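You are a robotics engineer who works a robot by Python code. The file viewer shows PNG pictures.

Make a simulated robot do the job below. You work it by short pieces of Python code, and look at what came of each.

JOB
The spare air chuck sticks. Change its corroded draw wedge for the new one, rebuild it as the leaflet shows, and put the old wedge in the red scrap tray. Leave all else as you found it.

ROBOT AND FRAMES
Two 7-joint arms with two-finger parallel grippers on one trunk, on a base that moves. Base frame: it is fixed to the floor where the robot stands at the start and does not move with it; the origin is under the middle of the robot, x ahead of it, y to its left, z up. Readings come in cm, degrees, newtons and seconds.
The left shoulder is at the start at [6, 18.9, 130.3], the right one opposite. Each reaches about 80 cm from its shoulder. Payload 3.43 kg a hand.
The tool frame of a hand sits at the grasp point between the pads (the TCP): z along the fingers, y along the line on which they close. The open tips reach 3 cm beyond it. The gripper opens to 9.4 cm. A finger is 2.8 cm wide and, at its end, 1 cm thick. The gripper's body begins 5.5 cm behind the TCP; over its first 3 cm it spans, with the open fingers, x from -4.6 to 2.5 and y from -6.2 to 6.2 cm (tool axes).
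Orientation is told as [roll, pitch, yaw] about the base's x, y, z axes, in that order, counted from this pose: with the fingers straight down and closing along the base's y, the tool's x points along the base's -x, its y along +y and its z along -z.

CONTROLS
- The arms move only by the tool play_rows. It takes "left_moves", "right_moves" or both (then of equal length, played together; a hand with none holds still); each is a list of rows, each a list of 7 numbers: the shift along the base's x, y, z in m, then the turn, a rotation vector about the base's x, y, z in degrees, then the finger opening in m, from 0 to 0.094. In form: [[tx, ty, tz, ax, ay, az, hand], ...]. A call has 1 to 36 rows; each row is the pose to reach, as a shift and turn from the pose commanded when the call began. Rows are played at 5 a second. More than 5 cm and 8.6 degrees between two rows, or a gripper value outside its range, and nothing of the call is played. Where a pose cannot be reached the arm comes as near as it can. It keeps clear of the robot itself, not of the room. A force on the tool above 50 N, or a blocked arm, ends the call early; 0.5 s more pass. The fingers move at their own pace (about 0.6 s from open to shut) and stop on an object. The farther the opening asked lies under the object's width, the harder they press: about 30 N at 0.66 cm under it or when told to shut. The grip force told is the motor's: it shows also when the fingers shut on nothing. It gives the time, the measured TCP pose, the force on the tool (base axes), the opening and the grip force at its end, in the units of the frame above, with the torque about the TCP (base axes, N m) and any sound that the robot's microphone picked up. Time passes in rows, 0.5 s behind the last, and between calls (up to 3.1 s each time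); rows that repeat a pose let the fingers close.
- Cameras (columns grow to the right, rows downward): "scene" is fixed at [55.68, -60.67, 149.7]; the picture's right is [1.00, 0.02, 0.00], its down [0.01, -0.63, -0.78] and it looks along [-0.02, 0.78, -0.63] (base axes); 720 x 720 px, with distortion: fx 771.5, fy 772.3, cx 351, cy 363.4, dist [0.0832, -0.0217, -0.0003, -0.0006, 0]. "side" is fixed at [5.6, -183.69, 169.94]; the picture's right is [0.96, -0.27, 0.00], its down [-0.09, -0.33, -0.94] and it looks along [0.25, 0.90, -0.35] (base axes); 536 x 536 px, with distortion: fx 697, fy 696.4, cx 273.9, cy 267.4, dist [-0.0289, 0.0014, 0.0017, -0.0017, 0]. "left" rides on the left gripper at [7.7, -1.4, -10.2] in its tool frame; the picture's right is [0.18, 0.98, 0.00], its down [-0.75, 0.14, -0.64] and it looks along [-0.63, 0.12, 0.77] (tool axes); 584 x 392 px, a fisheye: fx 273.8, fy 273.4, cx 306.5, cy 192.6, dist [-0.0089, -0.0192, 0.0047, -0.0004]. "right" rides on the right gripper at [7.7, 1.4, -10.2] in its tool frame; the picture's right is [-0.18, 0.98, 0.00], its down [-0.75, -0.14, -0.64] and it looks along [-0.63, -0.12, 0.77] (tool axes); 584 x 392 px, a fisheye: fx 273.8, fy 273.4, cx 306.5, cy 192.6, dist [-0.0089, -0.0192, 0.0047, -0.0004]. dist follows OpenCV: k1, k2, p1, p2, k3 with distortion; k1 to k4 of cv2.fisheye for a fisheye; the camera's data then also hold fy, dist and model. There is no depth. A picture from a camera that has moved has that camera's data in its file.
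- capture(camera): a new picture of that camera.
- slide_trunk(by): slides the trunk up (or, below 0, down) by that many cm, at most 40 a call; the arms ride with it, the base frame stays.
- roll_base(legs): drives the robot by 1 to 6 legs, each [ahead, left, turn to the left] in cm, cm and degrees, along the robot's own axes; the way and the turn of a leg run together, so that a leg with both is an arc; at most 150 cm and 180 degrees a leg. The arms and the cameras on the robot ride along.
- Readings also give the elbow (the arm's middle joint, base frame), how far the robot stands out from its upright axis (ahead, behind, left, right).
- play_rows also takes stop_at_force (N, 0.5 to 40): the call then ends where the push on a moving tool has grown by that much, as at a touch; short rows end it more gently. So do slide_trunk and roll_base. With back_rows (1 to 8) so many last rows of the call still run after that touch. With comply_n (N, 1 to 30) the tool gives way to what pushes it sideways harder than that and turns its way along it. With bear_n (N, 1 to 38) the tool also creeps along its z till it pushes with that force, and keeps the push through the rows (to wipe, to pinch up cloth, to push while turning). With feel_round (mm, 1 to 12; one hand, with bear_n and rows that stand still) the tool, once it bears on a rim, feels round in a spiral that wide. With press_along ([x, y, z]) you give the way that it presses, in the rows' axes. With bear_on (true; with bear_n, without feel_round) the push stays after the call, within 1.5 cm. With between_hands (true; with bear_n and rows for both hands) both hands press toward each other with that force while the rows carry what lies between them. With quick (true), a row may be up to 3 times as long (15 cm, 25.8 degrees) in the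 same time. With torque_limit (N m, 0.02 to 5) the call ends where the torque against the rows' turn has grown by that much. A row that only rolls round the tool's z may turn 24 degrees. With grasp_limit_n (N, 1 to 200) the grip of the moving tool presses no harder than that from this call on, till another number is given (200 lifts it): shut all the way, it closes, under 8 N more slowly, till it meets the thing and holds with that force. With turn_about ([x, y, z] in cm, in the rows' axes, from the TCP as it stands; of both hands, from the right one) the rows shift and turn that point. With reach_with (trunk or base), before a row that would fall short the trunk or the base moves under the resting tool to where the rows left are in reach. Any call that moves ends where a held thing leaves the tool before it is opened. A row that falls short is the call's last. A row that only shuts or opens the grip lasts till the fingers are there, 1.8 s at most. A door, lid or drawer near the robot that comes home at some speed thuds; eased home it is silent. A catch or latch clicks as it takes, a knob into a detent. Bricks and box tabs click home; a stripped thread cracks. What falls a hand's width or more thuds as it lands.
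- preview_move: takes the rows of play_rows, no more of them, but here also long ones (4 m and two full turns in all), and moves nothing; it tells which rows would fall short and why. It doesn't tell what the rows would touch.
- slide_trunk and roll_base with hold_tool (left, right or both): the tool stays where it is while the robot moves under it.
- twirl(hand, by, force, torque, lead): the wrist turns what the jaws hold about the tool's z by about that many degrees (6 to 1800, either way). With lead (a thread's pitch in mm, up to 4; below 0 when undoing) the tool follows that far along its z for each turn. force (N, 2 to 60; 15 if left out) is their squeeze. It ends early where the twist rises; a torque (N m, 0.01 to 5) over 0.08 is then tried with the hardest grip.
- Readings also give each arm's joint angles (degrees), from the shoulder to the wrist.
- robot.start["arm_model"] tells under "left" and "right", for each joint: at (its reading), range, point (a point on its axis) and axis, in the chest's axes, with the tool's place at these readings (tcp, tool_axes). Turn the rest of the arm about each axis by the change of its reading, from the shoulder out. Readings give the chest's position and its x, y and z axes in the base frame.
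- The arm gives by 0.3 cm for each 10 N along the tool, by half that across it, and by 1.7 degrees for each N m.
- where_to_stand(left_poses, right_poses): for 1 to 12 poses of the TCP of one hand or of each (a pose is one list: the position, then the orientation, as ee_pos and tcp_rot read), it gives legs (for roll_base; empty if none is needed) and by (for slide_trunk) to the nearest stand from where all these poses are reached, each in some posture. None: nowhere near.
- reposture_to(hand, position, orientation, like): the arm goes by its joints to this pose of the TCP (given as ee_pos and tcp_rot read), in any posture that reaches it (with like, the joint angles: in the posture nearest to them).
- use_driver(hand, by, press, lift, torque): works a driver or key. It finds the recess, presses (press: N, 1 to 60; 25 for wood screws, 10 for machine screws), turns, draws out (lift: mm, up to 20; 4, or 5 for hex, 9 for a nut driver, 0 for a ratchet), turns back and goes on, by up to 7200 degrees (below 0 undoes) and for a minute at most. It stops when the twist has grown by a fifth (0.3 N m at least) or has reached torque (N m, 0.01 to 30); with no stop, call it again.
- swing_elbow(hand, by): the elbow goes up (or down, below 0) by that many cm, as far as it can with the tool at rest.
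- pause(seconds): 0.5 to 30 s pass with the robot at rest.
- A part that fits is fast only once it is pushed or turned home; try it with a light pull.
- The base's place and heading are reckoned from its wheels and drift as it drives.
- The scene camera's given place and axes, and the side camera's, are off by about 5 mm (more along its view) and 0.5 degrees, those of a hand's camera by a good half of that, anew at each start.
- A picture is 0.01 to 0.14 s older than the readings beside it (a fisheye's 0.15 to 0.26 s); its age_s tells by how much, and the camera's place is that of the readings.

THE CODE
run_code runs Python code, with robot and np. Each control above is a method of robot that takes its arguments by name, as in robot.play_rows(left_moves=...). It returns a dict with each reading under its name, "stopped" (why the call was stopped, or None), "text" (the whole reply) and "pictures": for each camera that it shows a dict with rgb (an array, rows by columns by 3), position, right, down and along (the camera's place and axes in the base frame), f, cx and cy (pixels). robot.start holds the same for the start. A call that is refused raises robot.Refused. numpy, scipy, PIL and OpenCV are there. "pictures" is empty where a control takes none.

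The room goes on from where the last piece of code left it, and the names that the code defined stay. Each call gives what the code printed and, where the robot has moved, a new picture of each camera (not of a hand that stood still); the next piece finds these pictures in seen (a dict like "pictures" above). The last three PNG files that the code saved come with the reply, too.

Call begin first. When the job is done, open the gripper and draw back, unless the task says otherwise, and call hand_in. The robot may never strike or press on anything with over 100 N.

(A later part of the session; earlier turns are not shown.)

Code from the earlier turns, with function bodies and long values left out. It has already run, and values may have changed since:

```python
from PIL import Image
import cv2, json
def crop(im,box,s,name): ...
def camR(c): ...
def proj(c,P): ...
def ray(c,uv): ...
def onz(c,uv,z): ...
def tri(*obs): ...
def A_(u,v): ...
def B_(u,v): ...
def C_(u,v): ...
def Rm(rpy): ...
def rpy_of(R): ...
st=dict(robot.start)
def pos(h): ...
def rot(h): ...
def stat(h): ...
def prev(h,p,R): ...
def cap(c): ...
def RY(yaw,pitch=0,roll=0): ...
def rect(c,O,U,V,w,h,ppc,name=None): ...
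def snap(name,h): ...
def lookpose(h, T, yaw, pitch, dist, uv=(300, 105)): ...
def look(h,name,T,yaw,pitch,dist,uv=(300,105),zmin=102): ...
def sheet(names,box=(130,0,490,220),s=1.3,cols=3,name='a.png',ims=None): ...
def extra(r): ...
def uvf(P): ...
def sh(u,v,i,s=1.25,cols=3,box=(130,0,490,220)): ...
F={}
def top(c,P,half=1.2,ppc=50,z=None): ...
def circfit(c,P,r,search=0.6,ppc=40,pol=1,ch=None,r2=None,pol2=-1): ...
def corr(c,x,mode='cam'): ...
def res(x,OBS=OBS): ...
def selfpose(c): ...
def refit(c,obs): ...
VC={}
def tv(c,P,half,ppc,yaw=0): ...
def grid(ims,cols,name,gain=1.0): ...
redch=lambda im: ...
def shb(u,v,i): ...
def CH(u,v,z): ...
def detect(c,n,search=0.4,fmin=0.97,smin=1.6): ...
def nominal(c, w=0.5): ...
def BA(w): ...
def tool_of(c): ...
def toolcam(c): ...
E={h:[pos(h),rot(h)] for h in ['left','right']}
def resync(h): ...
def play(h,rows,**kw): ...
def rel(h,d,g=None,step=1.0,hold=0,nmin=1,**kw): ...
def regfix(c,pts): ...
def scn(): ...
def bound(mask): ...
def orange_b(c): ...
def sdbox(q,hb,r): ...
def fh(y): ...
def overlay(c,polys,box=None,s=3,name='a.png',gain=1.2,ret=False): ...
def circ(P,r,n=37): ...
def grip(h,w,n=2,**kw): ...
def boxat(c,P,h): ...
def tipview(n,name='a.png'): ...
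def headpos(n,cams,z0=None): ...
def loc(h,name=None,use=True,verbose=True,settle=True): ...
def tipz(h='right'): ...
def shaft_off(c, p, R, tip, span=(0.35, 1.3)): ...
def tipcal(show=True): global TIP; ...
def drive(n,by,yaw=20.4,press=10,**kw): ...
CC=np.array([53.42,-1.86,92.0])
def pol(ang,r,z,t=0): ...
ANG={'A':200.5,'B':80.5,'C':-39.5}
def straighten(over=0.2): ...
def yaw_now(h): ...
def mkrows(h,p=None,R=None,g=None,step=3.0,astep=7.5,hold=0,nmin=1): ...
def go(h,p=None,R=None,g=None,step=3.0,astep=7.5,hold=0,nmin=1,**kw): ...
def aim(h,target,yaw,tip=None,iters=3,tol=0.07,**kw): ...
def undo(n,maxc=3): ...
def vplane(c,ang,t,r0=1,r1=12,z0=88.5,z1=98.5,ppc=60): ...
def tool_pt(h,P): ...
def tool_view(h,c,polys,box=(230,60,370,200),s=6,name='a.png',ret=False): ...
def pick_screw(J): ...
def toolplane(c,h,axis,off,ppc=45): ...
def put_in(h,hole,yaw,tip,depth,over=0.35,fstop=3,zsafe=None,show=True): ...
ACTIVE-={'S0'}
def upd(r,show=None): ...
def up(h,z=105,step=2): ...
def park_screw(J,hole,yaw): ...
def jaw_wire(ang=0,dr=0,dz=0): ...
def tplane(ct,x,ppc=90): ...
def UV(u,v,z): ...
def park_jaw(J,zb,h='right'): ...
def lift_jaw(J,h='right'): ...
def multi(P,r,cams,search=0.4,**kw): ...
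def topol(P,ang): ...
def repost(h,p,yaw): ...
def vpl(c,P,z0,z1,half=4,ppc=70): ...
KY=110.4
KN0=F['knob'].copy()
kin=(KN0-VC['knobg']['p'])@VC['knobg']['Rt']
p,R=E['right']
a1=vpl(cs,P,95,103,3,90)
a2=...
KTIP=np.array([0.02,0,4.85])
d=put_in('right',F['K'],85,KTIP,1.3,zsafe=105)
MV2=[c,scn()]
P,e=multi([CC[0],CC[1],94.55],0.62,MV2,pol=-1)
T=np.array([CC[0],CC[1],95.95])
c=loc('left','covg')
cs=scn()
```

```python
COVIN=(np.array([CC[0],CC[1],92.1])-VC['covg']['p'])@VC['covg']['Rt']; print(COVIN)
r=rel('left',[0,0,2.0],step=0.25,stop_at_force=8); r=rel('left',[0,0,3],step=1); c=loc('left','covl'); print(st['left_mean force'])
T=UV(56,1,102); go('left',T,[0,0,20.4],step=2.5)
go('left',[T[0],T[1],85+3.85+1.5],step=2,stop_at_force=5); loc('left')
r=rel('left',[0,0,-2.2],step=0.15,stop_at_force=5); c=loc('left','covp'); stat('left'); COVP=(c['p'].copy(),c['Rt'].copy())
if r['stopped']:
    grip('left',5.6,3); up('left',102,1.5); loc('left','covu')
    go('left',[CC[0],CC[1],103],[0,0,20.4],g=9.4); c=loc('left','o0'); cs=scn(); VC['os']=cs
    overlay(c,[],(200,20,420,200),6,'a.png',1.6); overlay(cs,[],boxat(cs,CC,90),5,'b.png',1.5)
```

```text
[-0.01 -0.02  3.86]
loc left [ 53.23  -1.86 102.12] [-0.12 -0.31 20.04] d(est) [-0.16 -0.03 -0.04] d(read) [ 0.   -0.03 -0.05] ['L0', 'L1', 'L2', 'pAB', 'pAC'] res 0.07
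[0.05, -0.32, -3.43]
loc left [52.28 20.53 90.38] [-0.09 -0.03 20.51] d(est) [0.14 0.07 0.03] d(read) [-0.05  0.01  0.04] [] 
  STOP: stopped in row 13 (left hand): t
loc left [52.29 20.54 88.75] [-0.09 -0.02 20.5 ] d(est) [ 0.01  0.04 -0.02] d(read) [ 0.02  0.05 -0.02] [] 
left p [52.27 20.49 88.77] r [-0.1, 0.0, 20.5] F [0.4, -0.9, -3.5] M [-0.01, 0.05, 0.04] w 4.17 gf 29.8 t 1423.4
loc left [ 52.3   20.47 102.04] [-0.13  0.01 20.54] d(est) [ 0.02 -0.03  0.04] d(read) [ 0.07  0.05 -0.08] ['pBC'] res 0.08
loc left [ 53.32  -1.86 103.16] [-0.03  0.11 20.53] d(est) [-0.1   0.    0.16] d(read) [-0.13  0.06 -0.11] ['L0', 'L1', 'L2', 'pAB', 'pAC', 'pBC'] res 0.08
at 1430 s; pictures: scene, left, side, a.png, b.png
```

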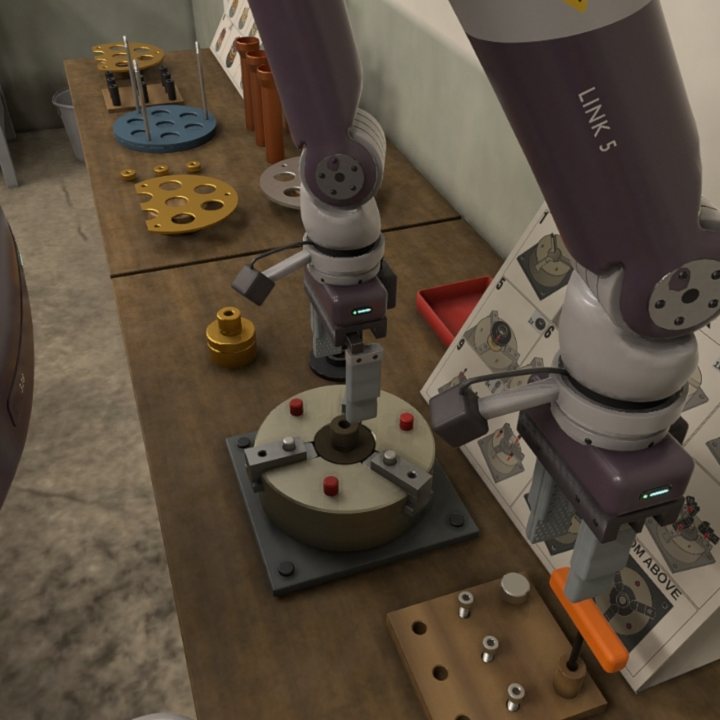

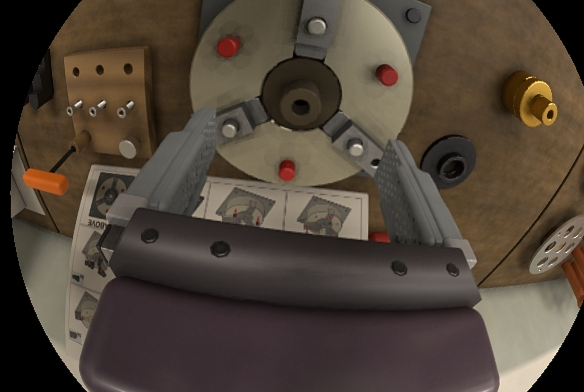

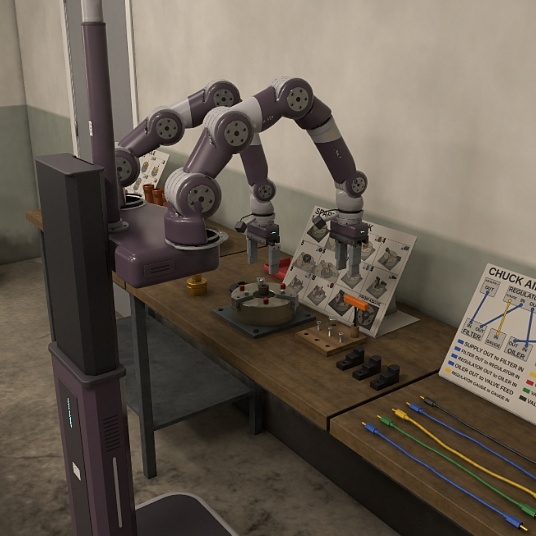

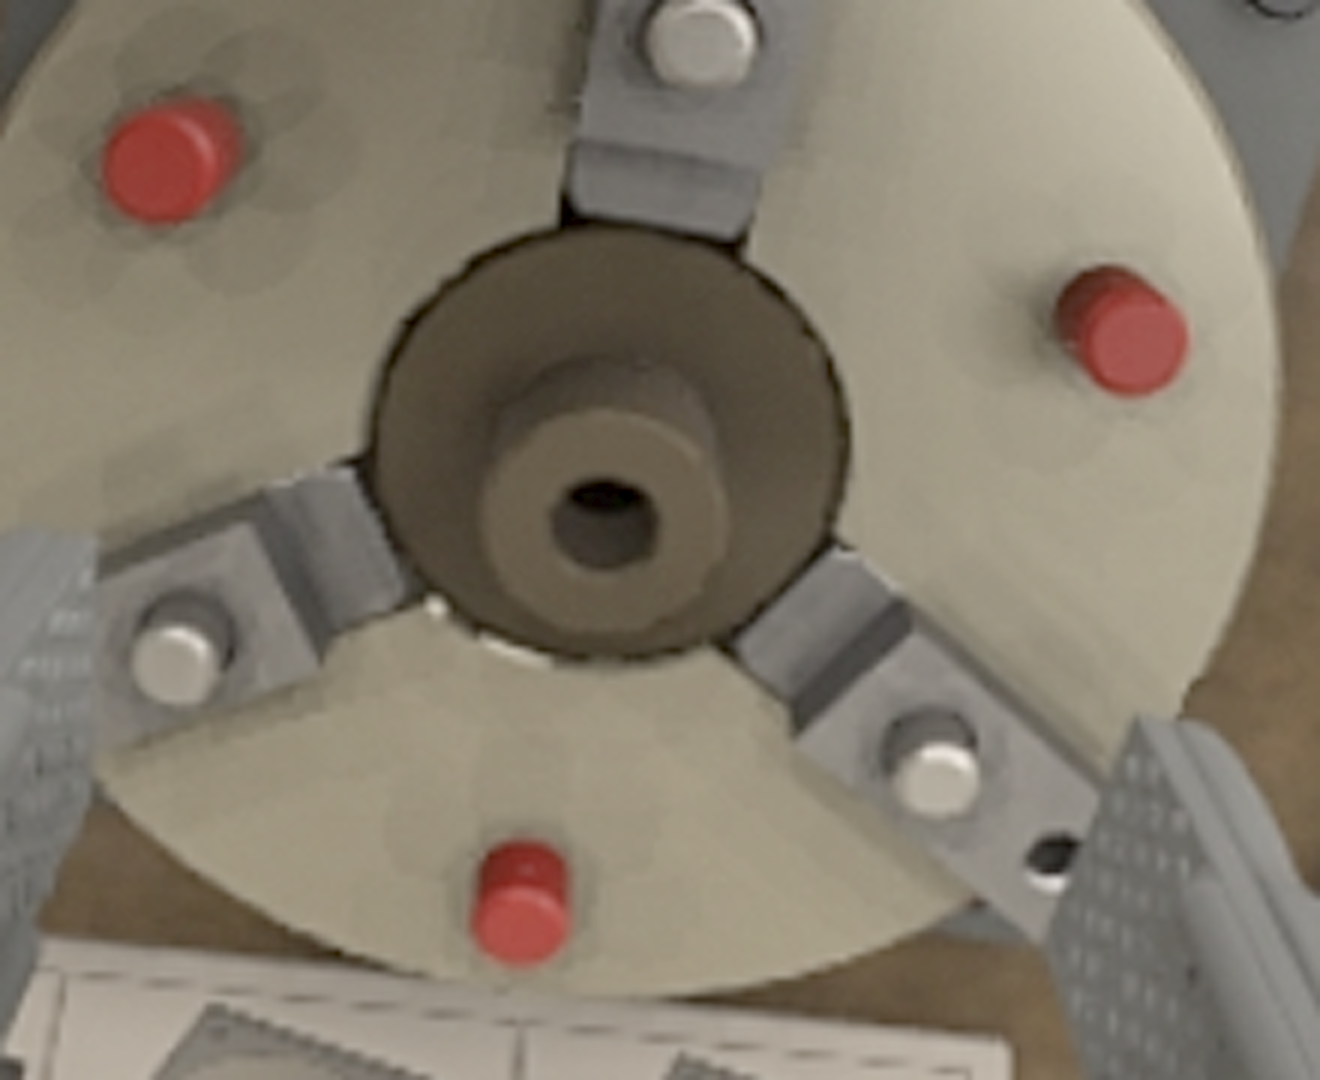

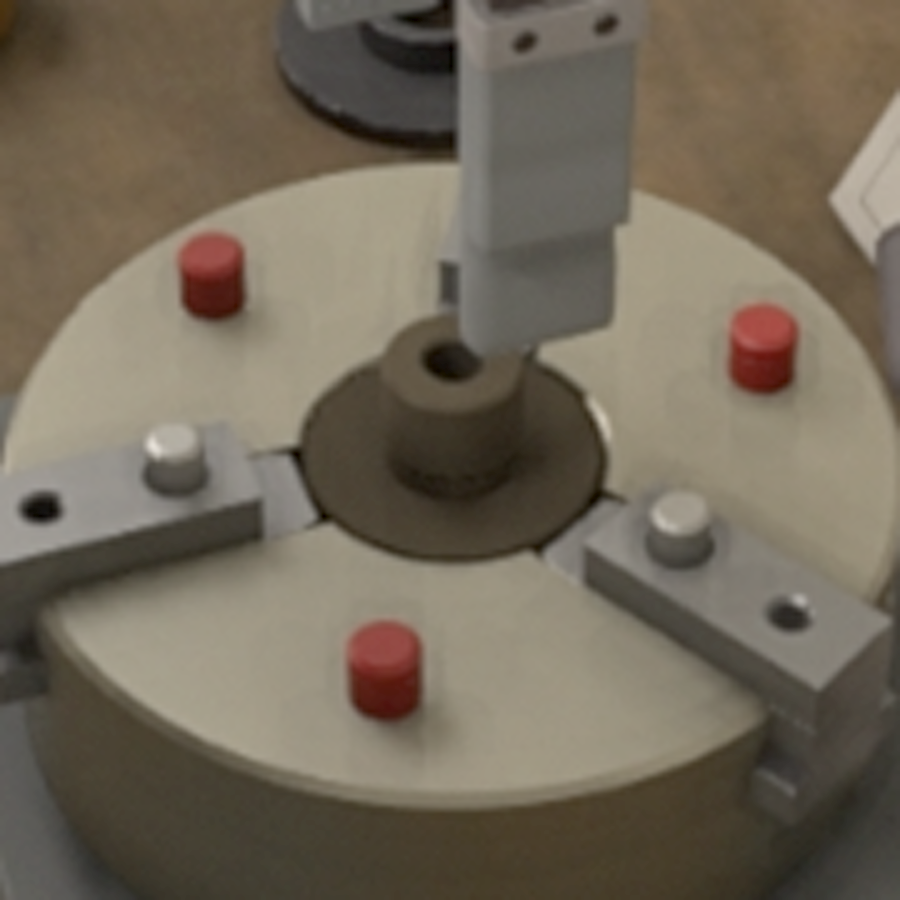

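```python
WY=20.4
T=np.array([CC[0],CC[1],95.7]); go('left',T+[0,0,4],[0,0,WY],g=4.6)
aim('left',T+[0,0,1.5],WY,step=1.5); r=go('left',T,step=0.4,stop_at_force=4); c=aim('left',T,WY,iters=2)
grip('left',0,3); stat('left'); c=loc('left','wg'); print(st['left_mean force'])
def probe(h,dz,n,lim=25):
    for i in range(n):
        r=rel(h,[0,0,dz],hold=3,stop_at_force=lim); c=loc(h,verbose=False,use=False,settle=False)
        f=st.get(h+'_mean force'); print('cmd %.2f z %.2f'%(E[h][0][2],c['p'][2]),f,st[h+'_force'])
        if r['stopped'] or abs(f[2])>lim: break
probe('left',-0.15,6,22)
```

```text
aim err [0.01 0.07 0.21] tilt [-0.07 -0.06 19.97] n 5 it 2
  aim err [-0.01  0.03 -0.05] tilt [-0.08  0.01 20.48] n 4 it 1
left p [53.41 -1.87 95.81] r [0.0, 0.2, 20.5] F [-1.0, 1.1, 0.1] M [-0.03, -0.02, 0.0] w 2.98 gf 29.4 t 1438.8
loc left [53.44 -1.91 95.77] [-0.    0.12 20.49] d(est) [ 0.01 -0.02  0.01] d(read) [ 0.03 -0.04 -0.04] ['L0', 'L1', 'pAB', 'pAC'] res 0.05
[-0.74, 1.12, 0.37]
cmd 95.62 z 95.75 [-1.2, 1.6, 5.28] [-1.9, 2.1, 6.0]
cmd 95.47 z 95.76 [-1.97, 1.97, 10.22] [-2.4, 1.6, 10.8]
cmd 95.32 z 95.76 [-2.23, 1.75, 13.59] [-1.9, 1.1, 13.5]
  (resync [ 0.01 -0.02 -0.63] 0.1 )
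cmd 95.80 z 95.75 [-2.42, 2.01, 16.43] [-3.2, 1.7, 16.4]
cmd 95.65 z 95.62 [-2.53, 2.37, 18.14] [-2.5, 2.7, 18.1]
cmd 95.50 z 95.61 [-3.52, 2.6, 21.74] [-3.2, 1.7, 21.7]
at 1445 s; pictures: scene, left, side
```

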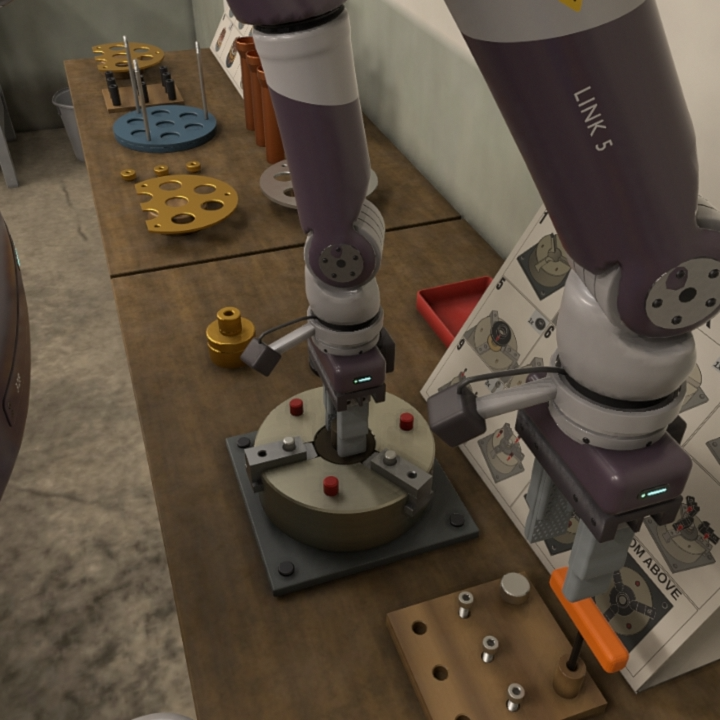

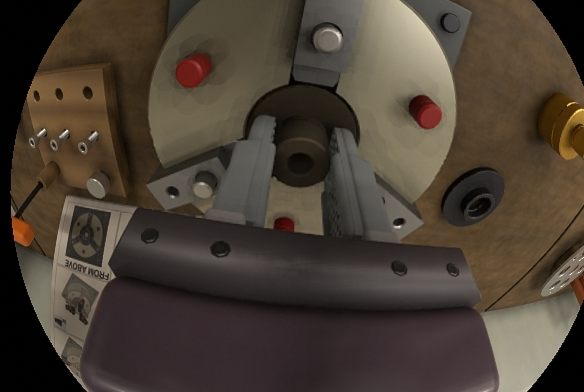

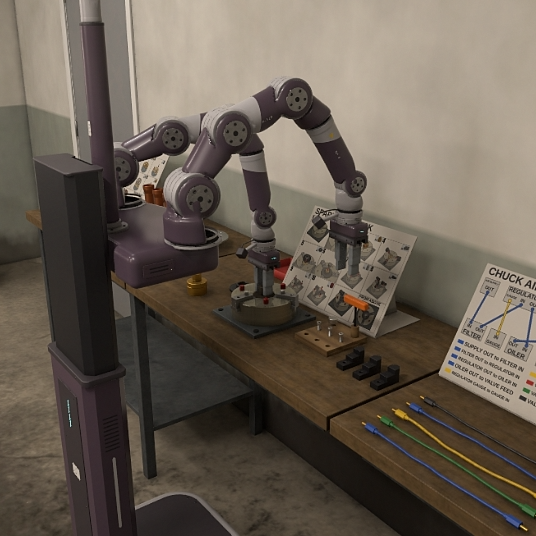

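```python
rel('left',[0,0,0.88],step=0.2); stat('left'); grip('left',4.6,3); resync('left'); up('left',101,1.5)
def outv(J): return pol(ANG[J],1,0)-pol(ANG[J],0,0)
def mj_wire(J,dr=0):
    a_=ANG[J]; return [np.array([pol(a_,r+dr,93.27,t) for r,t in [(4.45,-1.3),(10.3,-1.3),(10.3,1.3),(4.45,1.3),(4.45,-1.3)]]),circ(pol(a_,8.8+dr,93.25),0.38),circ(pol(a_,6+dr,94.25),0.55)]
J='B'; T=pol(ANG[J],8.7,95.4)
go('left',[T[0],T[1],101],[0,0,-99.5],g=4.2); print(st['left_joint angles'])
aim('left',T+[0,0,1.8],-99.5,step=1.5); r=go('left',T,step=0.4,stop_at_force=4); c=aim('left',T,-99.5,iters=2)
grip('left',0,3); stat('left')
for k in range(3):
    r=rel('left',outv(J)*0.5,step=0.1,hold=2,stop_at_force=15); print(pos('left'),st['left_force'],st['left_moment'])
    if r['stopped']: break
c=loc('left'); overlay(c,mj_wire(J,1.5),(200,20,420,220),5,'a.png',1.4)
cs=scn(); overlay(cs,[],boxat(cs,CC+[0,3,0],80),5,'b.png',1.5)
```

```text
(resync [-0.07  0.12  0.72] 0.1 )
left p [53.5  -2.01 95.66] r [0.0, 0.2, 20.5] F [-0.5, -2.0, 0.2] M [-0.12, -0.05, -0.02] w 2.98 gf 30.0 t 1446.5
[-11.9, 54.7, 4.9, 102.2, 0.0, 18.6, -108.4]
  aim err [0. 0. 0.] tilt [  0.    0.  -99.5] n 0 it 0
  aim err [0. 0. 0.] tilt [  0.    0.  -99.5] n 0 it 0
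left p [54.95  6.8  95.54] r [-0.5, 0.0, -99.1] F [1.3, 0.3, 0.4] M [-0.02, 0.01, 0.04] w 2.41 gf 30.3 t 1457.1
[54.95  7.33 95.67] [0.1, -1.6, 0.4] [0.01, -0.03, -0.03]
[55.04  7.66 95.53] [0.1, -2.8, 3.1] [-0.09, -0.02, 0.02]
[55.12  8.33 95.59] [0.0, -2.0, 2.8] [-0.09, -0.03, 0.03]
loc left [55.12  8.37 95.61] [ -0.41  -0.08 -99.07] d(est) [0.02 0.17 0.21] d(read) [0.   0.04 0.02] []
at 1462 s; pictures: scene, left, side, a.png, b.png
```

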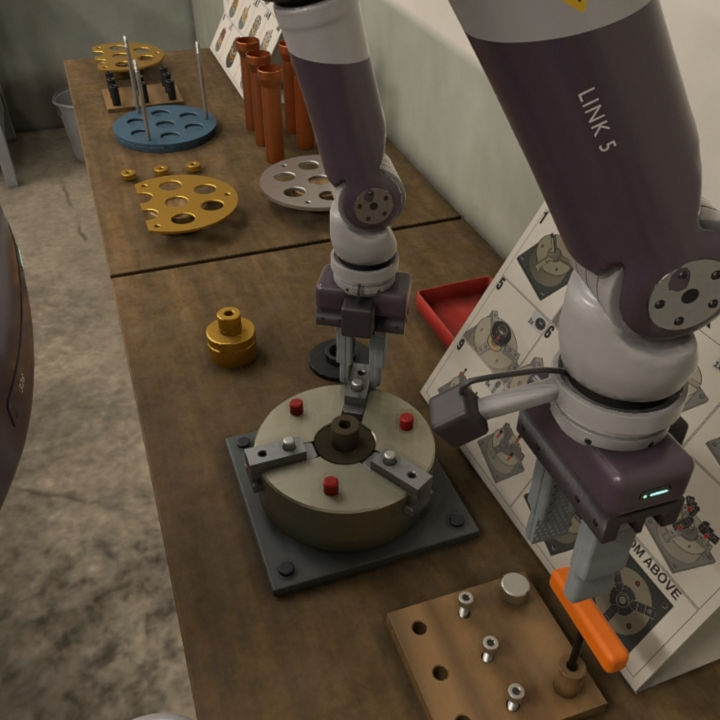

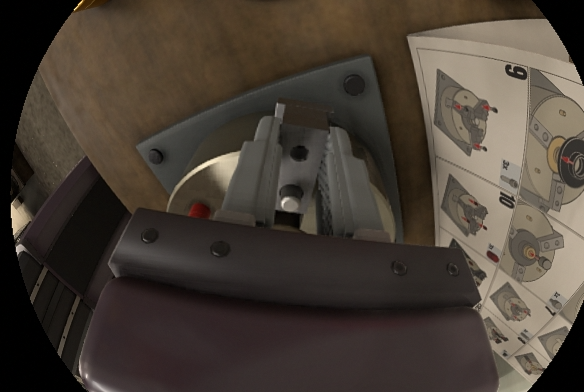

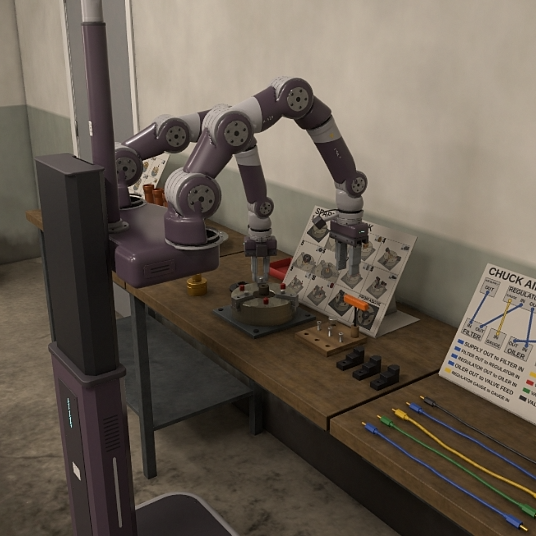

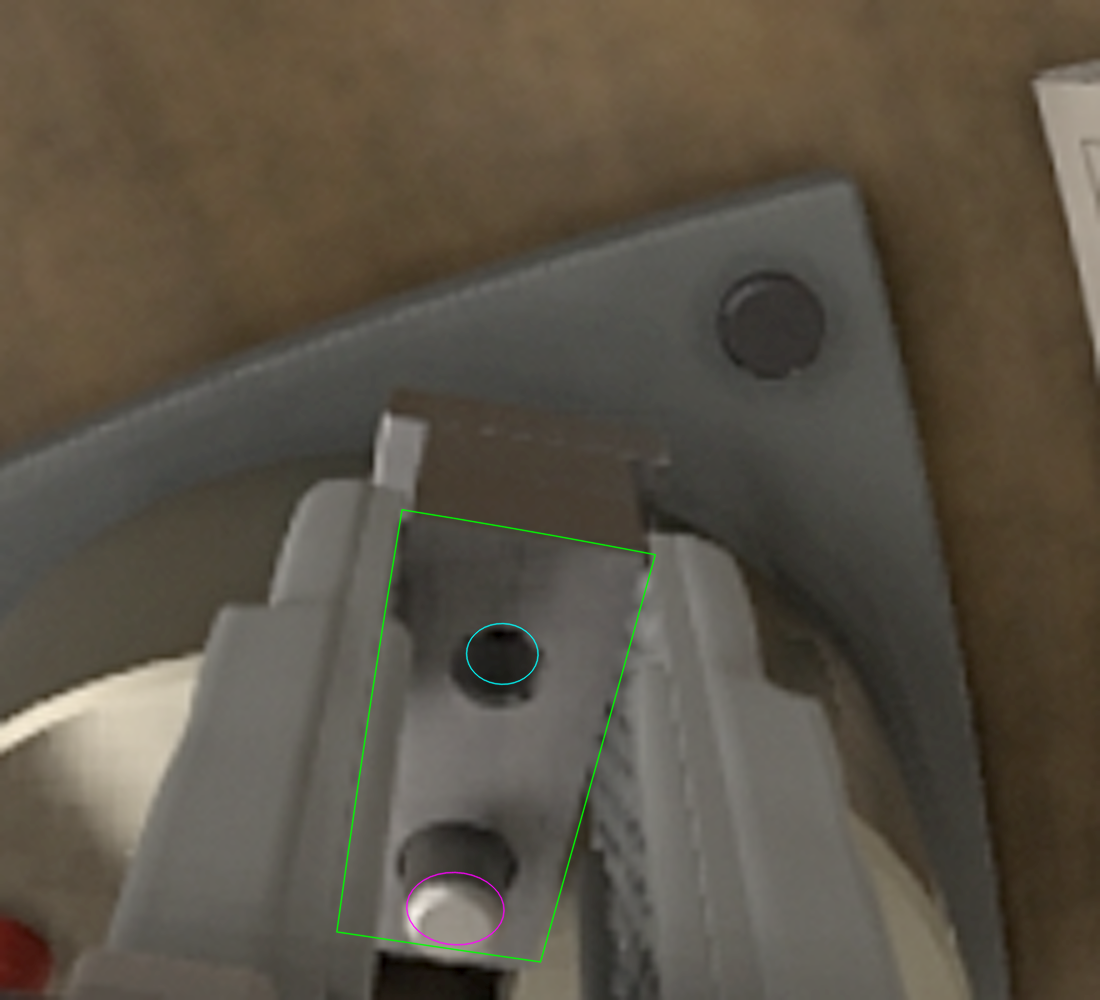

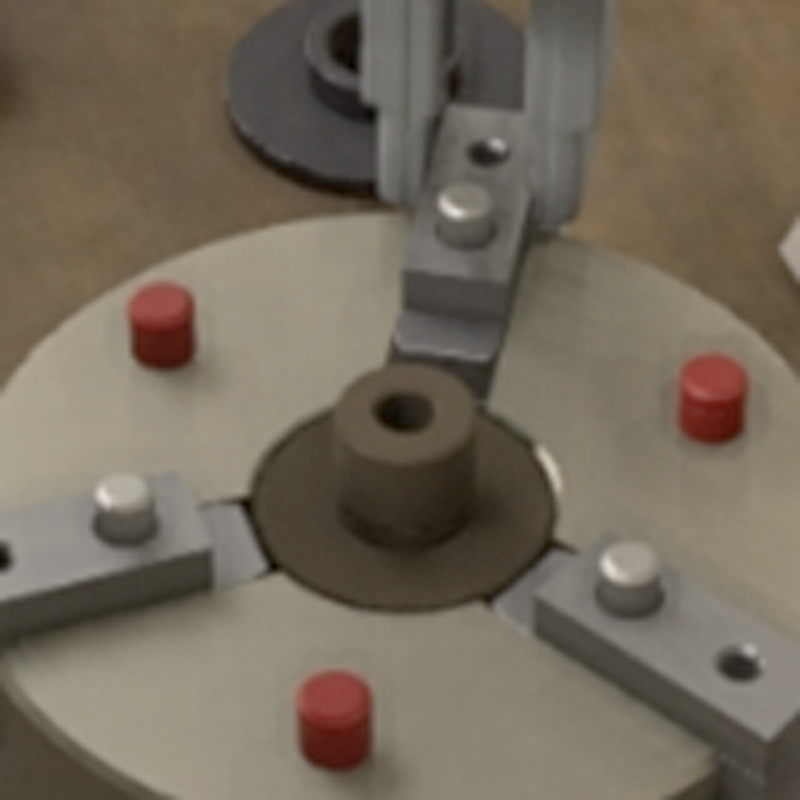

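```python
grip('left',4.2,3); up('left',101,1.5)
p=pol(ANG['B'],-3.0,100.5); go('left',p,[0,0,-99.5],g=9.4); c=loc('left','tB')
def mjpos(J,cams,dr0):
    out=[]
    for c in cams:
        Q,s,f=circfit(c,pol(ANG[J],8.8+dr0,93.24),0.4,search=0.6,pol=-1)
        if f>0.85: out.append(topol(Q,ANG[J])[:2]-[8.8,0])
    print(J,'out by',np.array(out).round(2).tolist()); return np.mean(out,0)[0] if out else None
cs=scn(); mjpos('B',[cs],1.4)
im=tv(c,pol(ANG['B'],4,91),3,130,ANG['B']); im=(255*(im/255.)**(1/1.9)).astype(np.uint8)
for i in range(7): cv2.putText(im,str(i+1),(i*130,14),0,0.5,(0,255,0),1); cv2.line(im,(i*130,16),(i*130,30),(0,255,0),1)
Image.fromarray(im).save('a.png'); print(topol(c['position'],ANG['B']))
```

```text
loc left [ 52.89  -4.64 100.57] [ -0.39   0.02 -99.26] d(est) [-0.04  0.18  0.07] d(read) [-0.13  0.2   0.04] ['L0', 'L1', 'pAB', 'pAC', 'pBC'] res 0.11
B out by []
[  4.57   1.19 110.69]
at 1467 s; pictures: scene, left, side, a.png
```

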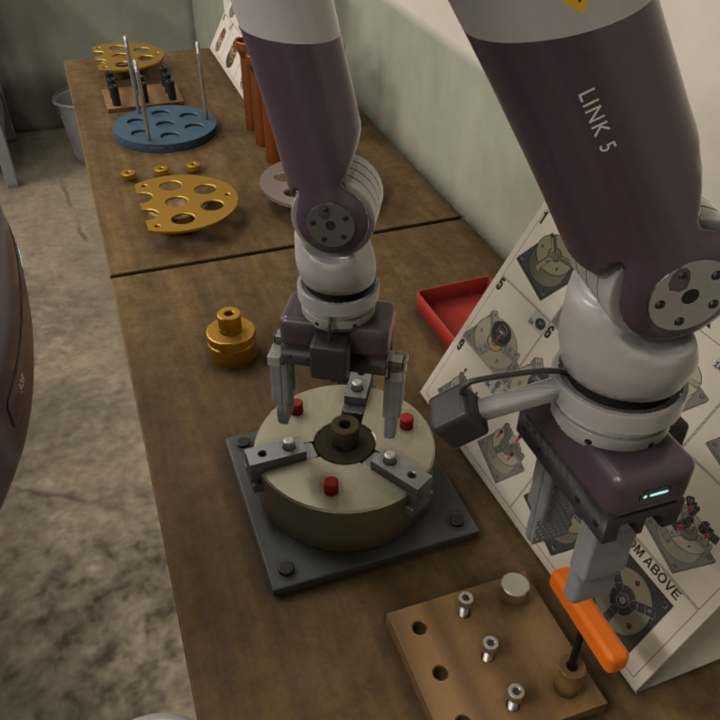

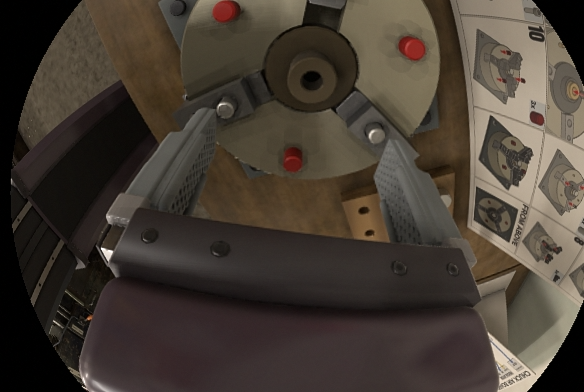

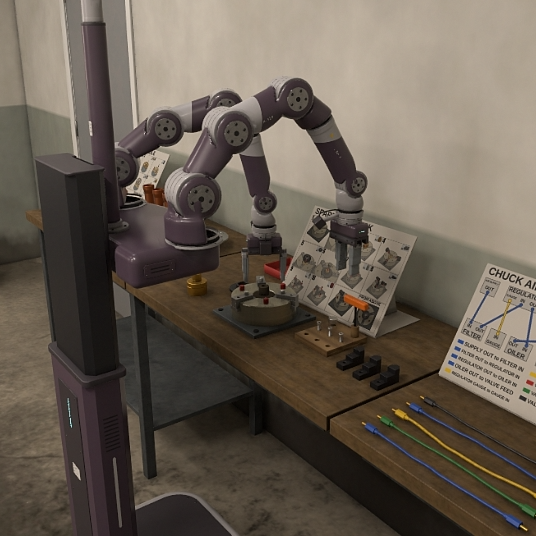

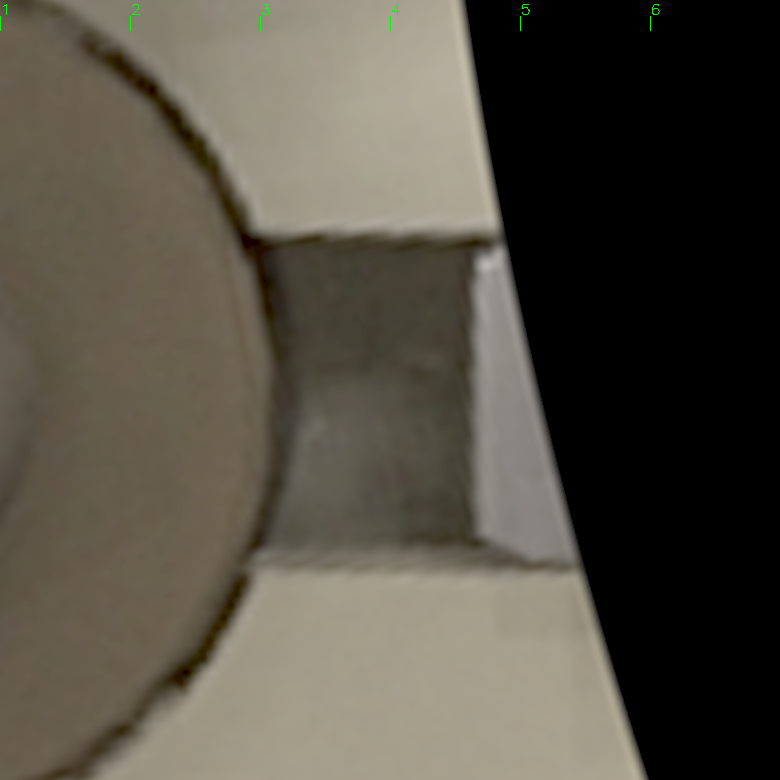

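```python
go('left',pol(ANG['B'],6.0,99.5),[0,0,80.5]); c1=loc('left','tB1')
a1=overlay(c1,[],boxat(c1,pol(ANG['B'],4,91),40),8,None,1.9,True)
go('left',pol(ANG['B'],1.5,99.5),[0,0,-99.5]); c2=loc('left','tB2')
a2=overlay(c2,[],boxat(c2,pol(ANG['B'],4,91),40),8,None,1.9,True)
grid([a1,a2],2,'a.png'); print(topol(c1['position'],ANG['B']),topol(c2['position'],ANG['B']))
up('left',104)
go('left',[44,14,106],[0,0,60]); 
p,R=lookpose('left',[37.7,21.65,88],80,-35,22,(300,100)); print(p); 
prev('left',p,[0,-35,80])
```

```text
loc left [54.43  4.   99.48] [ 0.2  -0.   80.32] d(est) [ 0.02 -0.05 -0.02] d(read) [ 0.12 -0.01 -0.02] ['pAB', 'pBC'] res 0.03
loc left [53.59 -0.29 99.51] [ -0.16  -0.25 -99.54] d(est) [-0.08  0.09  0.01] d(read) [-0.03  0.09 -0.07] ['pAB', 'pBC'] res 0.07
[ -1.47  -1.2  109.59] [  9.04   1.22 109.6 ]
[36.37 15.82 96.53]
left hand would fall short: row 3 (row 3: joint 3, 7 at its end (1 is at the shoulder); short by 1.8 cm and 6.0 degrees; another posture of the arm reaches the last pose; with reach_with the robot looks for a place from which the rows are in reach)
at 1486 s; pictures: scene, left, side, a.png
```

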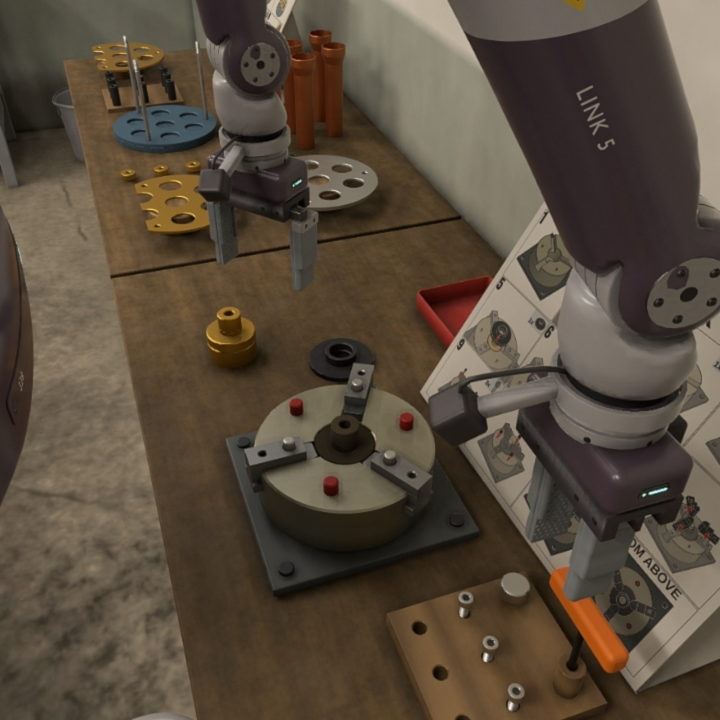

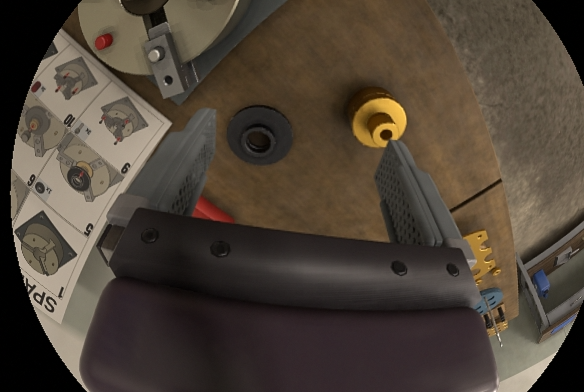

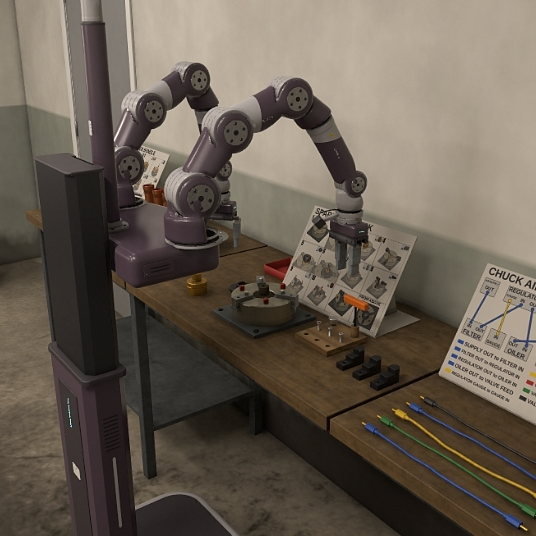

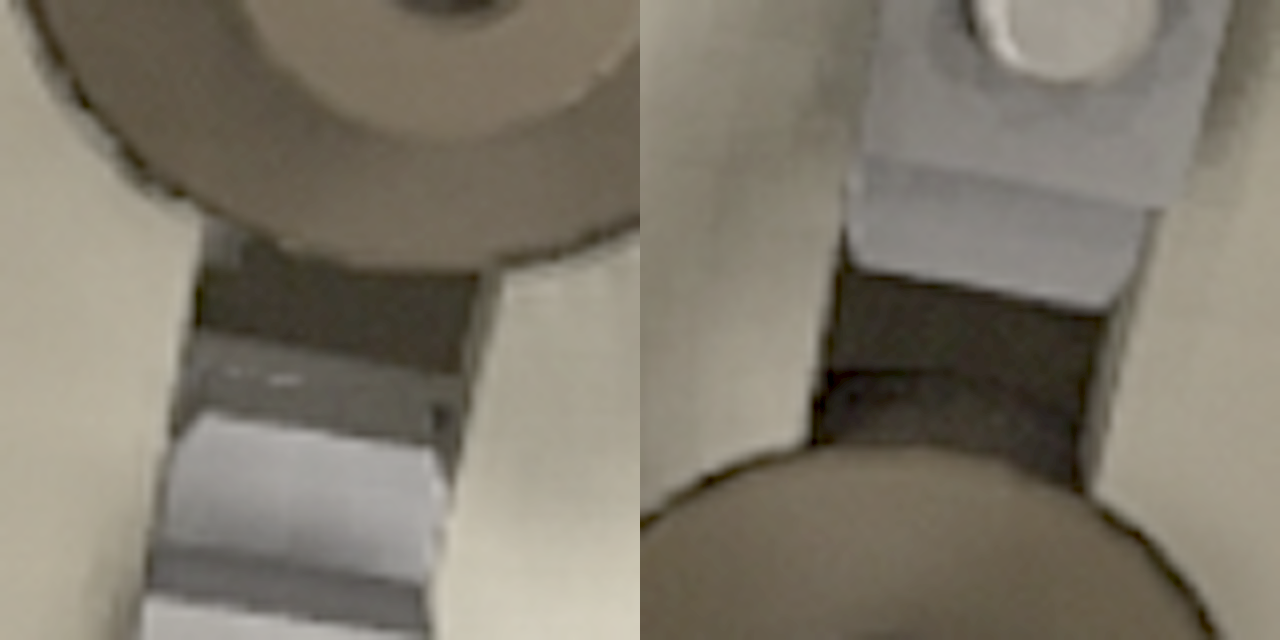

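```python
T=np.array([CC[0],CC[1],95.7]); go('left',T+[0,0,6],[0,0,WY],g=4.6); print(st['left_joint angles'])
aim('left',T+[0,0,1.5],WY,step=1.5); r=go('left',T,step=0.4,stop_at_force=4); c=aim('left',T,WY,iters=2)
grip('left',0,3); stat('left'); c=loc('left','wg'); print(st['left_mean force'])
def stemz():
    cs=scn(); Q,s,f=circfit(cs,[CC[0],CC[1],94.63],0.62,search=0.9,pol=-1); return Q-[CC[0],CC[1],0],f
for i in range(5):
    r=rel('left',[0,0,0.13],hold=3,stop_at_force=18); c=loc('left',verbose=False,use=False,settle=False)
    f=st.get('left_mean force'); print('cmd %.2f z %.2f'%(E['left'][0][2],c['p'][2]),f,c['n'])
    if r['stopped'] or abs(f[2])>14: break
cs=scn(); grid([overlay(k,[],boxat(k,CC,50),6,None,1.5,True) for k in [VC['os'],cs]],2,'a.png')
```

```text
[-24.8, 46.0, 17.9, 98.9, 0.2, 17.4, 24.1]
  aim err [-0.   -0.02  0.09] tilt [-0.1   0.26 20.47] n 5 it 1
  aim err [ 0.02 -0.1  -0.04] tilt [ 0.44  0.2  20.52] n 4 it 1
left p [53.48 -1.89 95.76] r [0.2, -0.1, 20.5] F [0.6, -2.7, -0.6] M [-0.14, -0.1, -0.03] w 2.97 gf 30.1 t 1494.7
loc left [53.44 -1.86 95.68] [ 0.22 -0.08 20.49] d(est) [ 0.04 -0.1  -0.06] d(read) [-0.04  0.03 -0.08] ['L0', 'L1', 'pAB', 'pAC'] res 0.07
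[1.81, -2.35, 0.28]
cmd 95.81 z 95.68 [2.22, -1.9, -5.16] 4
cmd 95.94 z 95.69 [2.57, -2.44, -8.09] 4
cmd 96.07 z 95.70 [1.74, -2.44, -10.46] 4
cmd 96.20 z 95.93 [0.92, -2.31, -10.43] 4
cmd 96.33 z 96.02 [-0.04, -1.95, -10.78] 4
at 1500 s; pictures: scene, left, side, a.png
```

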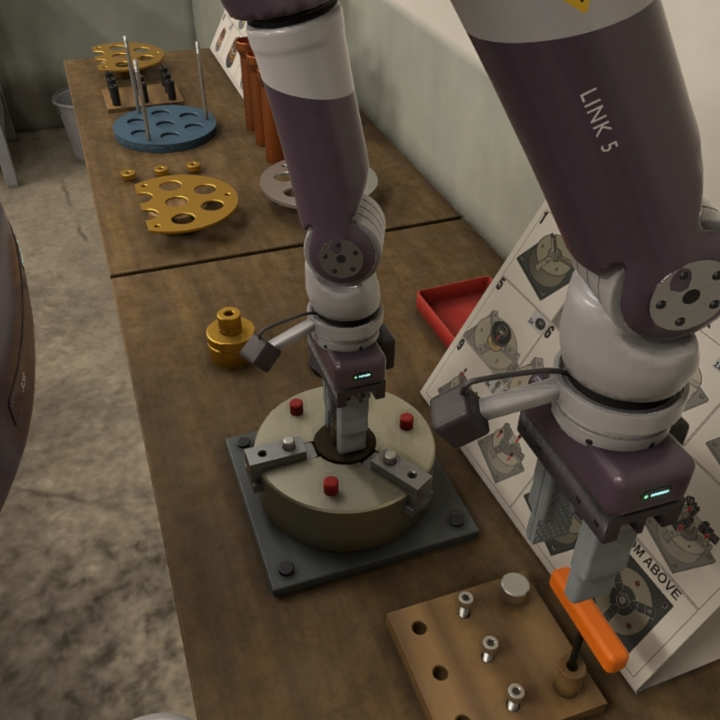

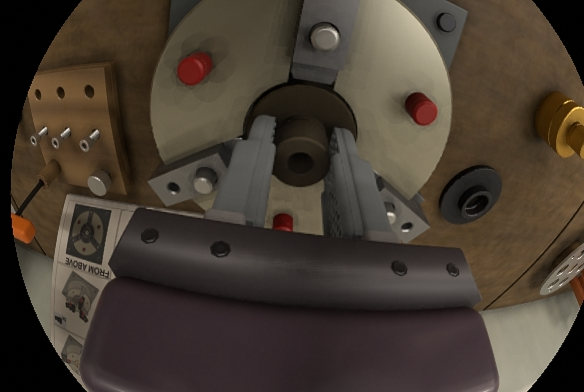

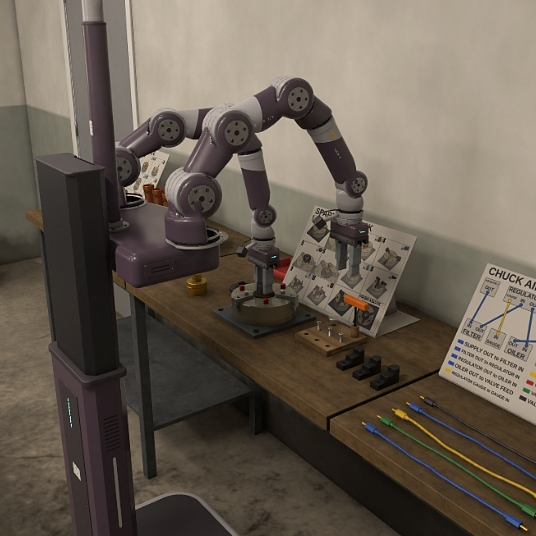

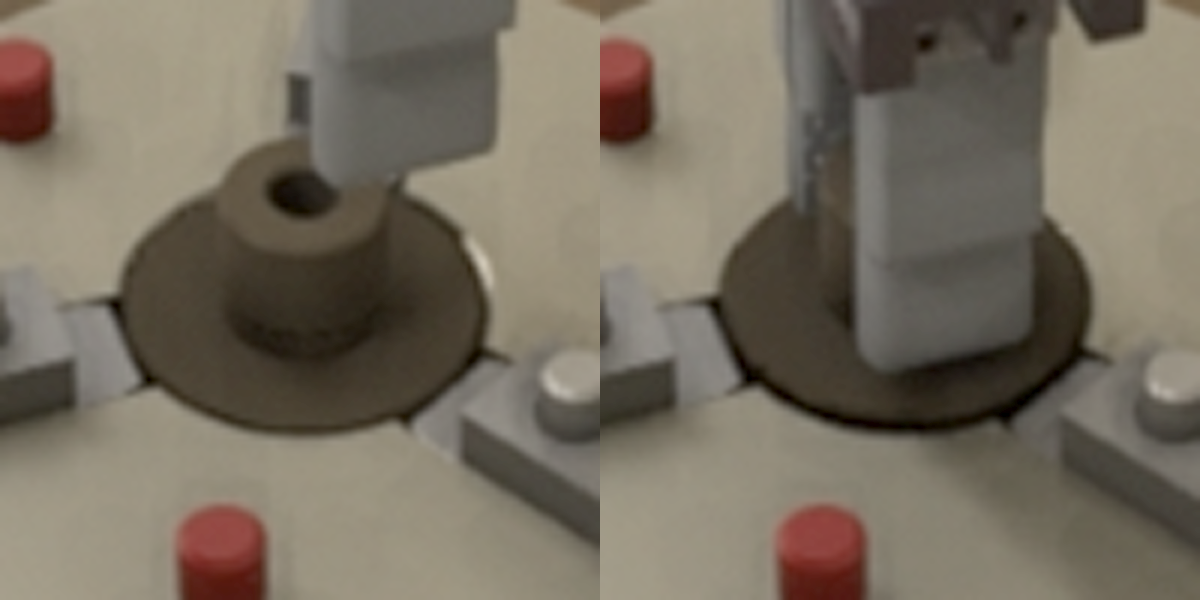

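```python
r=rel('left',[0,0,-0.7],step=0.1,hold=1); stat('left'); grip('left',4.6,3); resync('left'); up('left',104,1.5)
go('left',UV(50,0,110),[0,0,20.4])
DR={'A':0,'B':1.4,'C':0}
go('right',[CC[0]+2,CC[1]-6,105],[0,0,20.4],g=9.4)
go('right',[CC[0],CC[1],104],[0,0,80.5]); c1=loc('right','p1')
go('right',[CC[0],CC[1],104],[0,0,-39.5]); c2=loc('right','p2')
go('right',[CC[0]-1,CC[1],104],[0,0,20.5]); c3=loc('right','p3')
cs=scn(); cams=[c1,c2,c3,cs]
PIN={}
for J in 'ABC':
    P,e=multi(pol(ANG[J],8.8+DR[J],93.24),0.4,cams,pol=-1); print(J,'hole',None if P is None else topol(P,ANG[J]),e)
    P,e=multi(pol(ANG[J],6+DR[J],94.25),0.52,cams,search=0.3); print(J,'pin',None if P is None else topol(P,ANG[J]),e); PIN[J]=P
grid([overlay(c,[circ(pol(ANG[J],6+DR[J],94.25),0.55),circ(pol(ANG[J],6+DR[J],93.25),0.66)],boxat(c,pol(ANG[J],6+DR[J],94),20),8,None,1.3,True) for J in 'ABC' for c in cams],4,'a.png')
```

```text
left p [53.46 -1.83 95.79] r [0.2, -0.2, 20.6] F [1.4, -1.7, -1.2] M [-0.06, -0.13, -0.02] w 2.97 gf 29.6 t 1502.1
loc right [ 53.3   -1.84 104.09] [-0.07 -0.04 80.59] d(est) [-0.12  0.02  0.09] d(read) [-0.01 -0.04  0.06] ['pAB', 'pAC', 'pBC'] res 0.04
loc right [ 53.42  -1.8  103.99] [ -0.21  -0.01 -39.37] d(est) [-0.    0.06 -0.01] d(read) [-0.05  0.04  0.2 ] ['L0', 'L1', 'pAB', 'pAC', 'pBC'] res 0.18
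loc right [ 52.41  -1.86 104.02] [ 0.32  0.22 20.13] d(est) [-0.01 -0.    0.02] d(read) [-0.05 -0.01  0.09] ['L0', 'L1', 'L2', 'pAB', 'pAC', 'pBC'] res 0.06
A hole [ 8.82  0.02 93.27] [0.6, 0.5, 0.4]
A pin [ 6.02 -0.01 94.24] [0.2, 0.6, 0.3]
B hole [10.18  0.06 93.23] [0.3, 0.4]
B pin [ 7.34  0.05 94.25] [0.3, 0.4, 0.5]
C hole [ 8.81 -0.03 93.21] [0.1, 0.4, 0.4, 0.1]
C pin [ 6.   -0.02 94.2 ] [0.2, 0.1, 0.1, 0.2]
at 1520 s; pictures: scene, right, left, side, a.png
```

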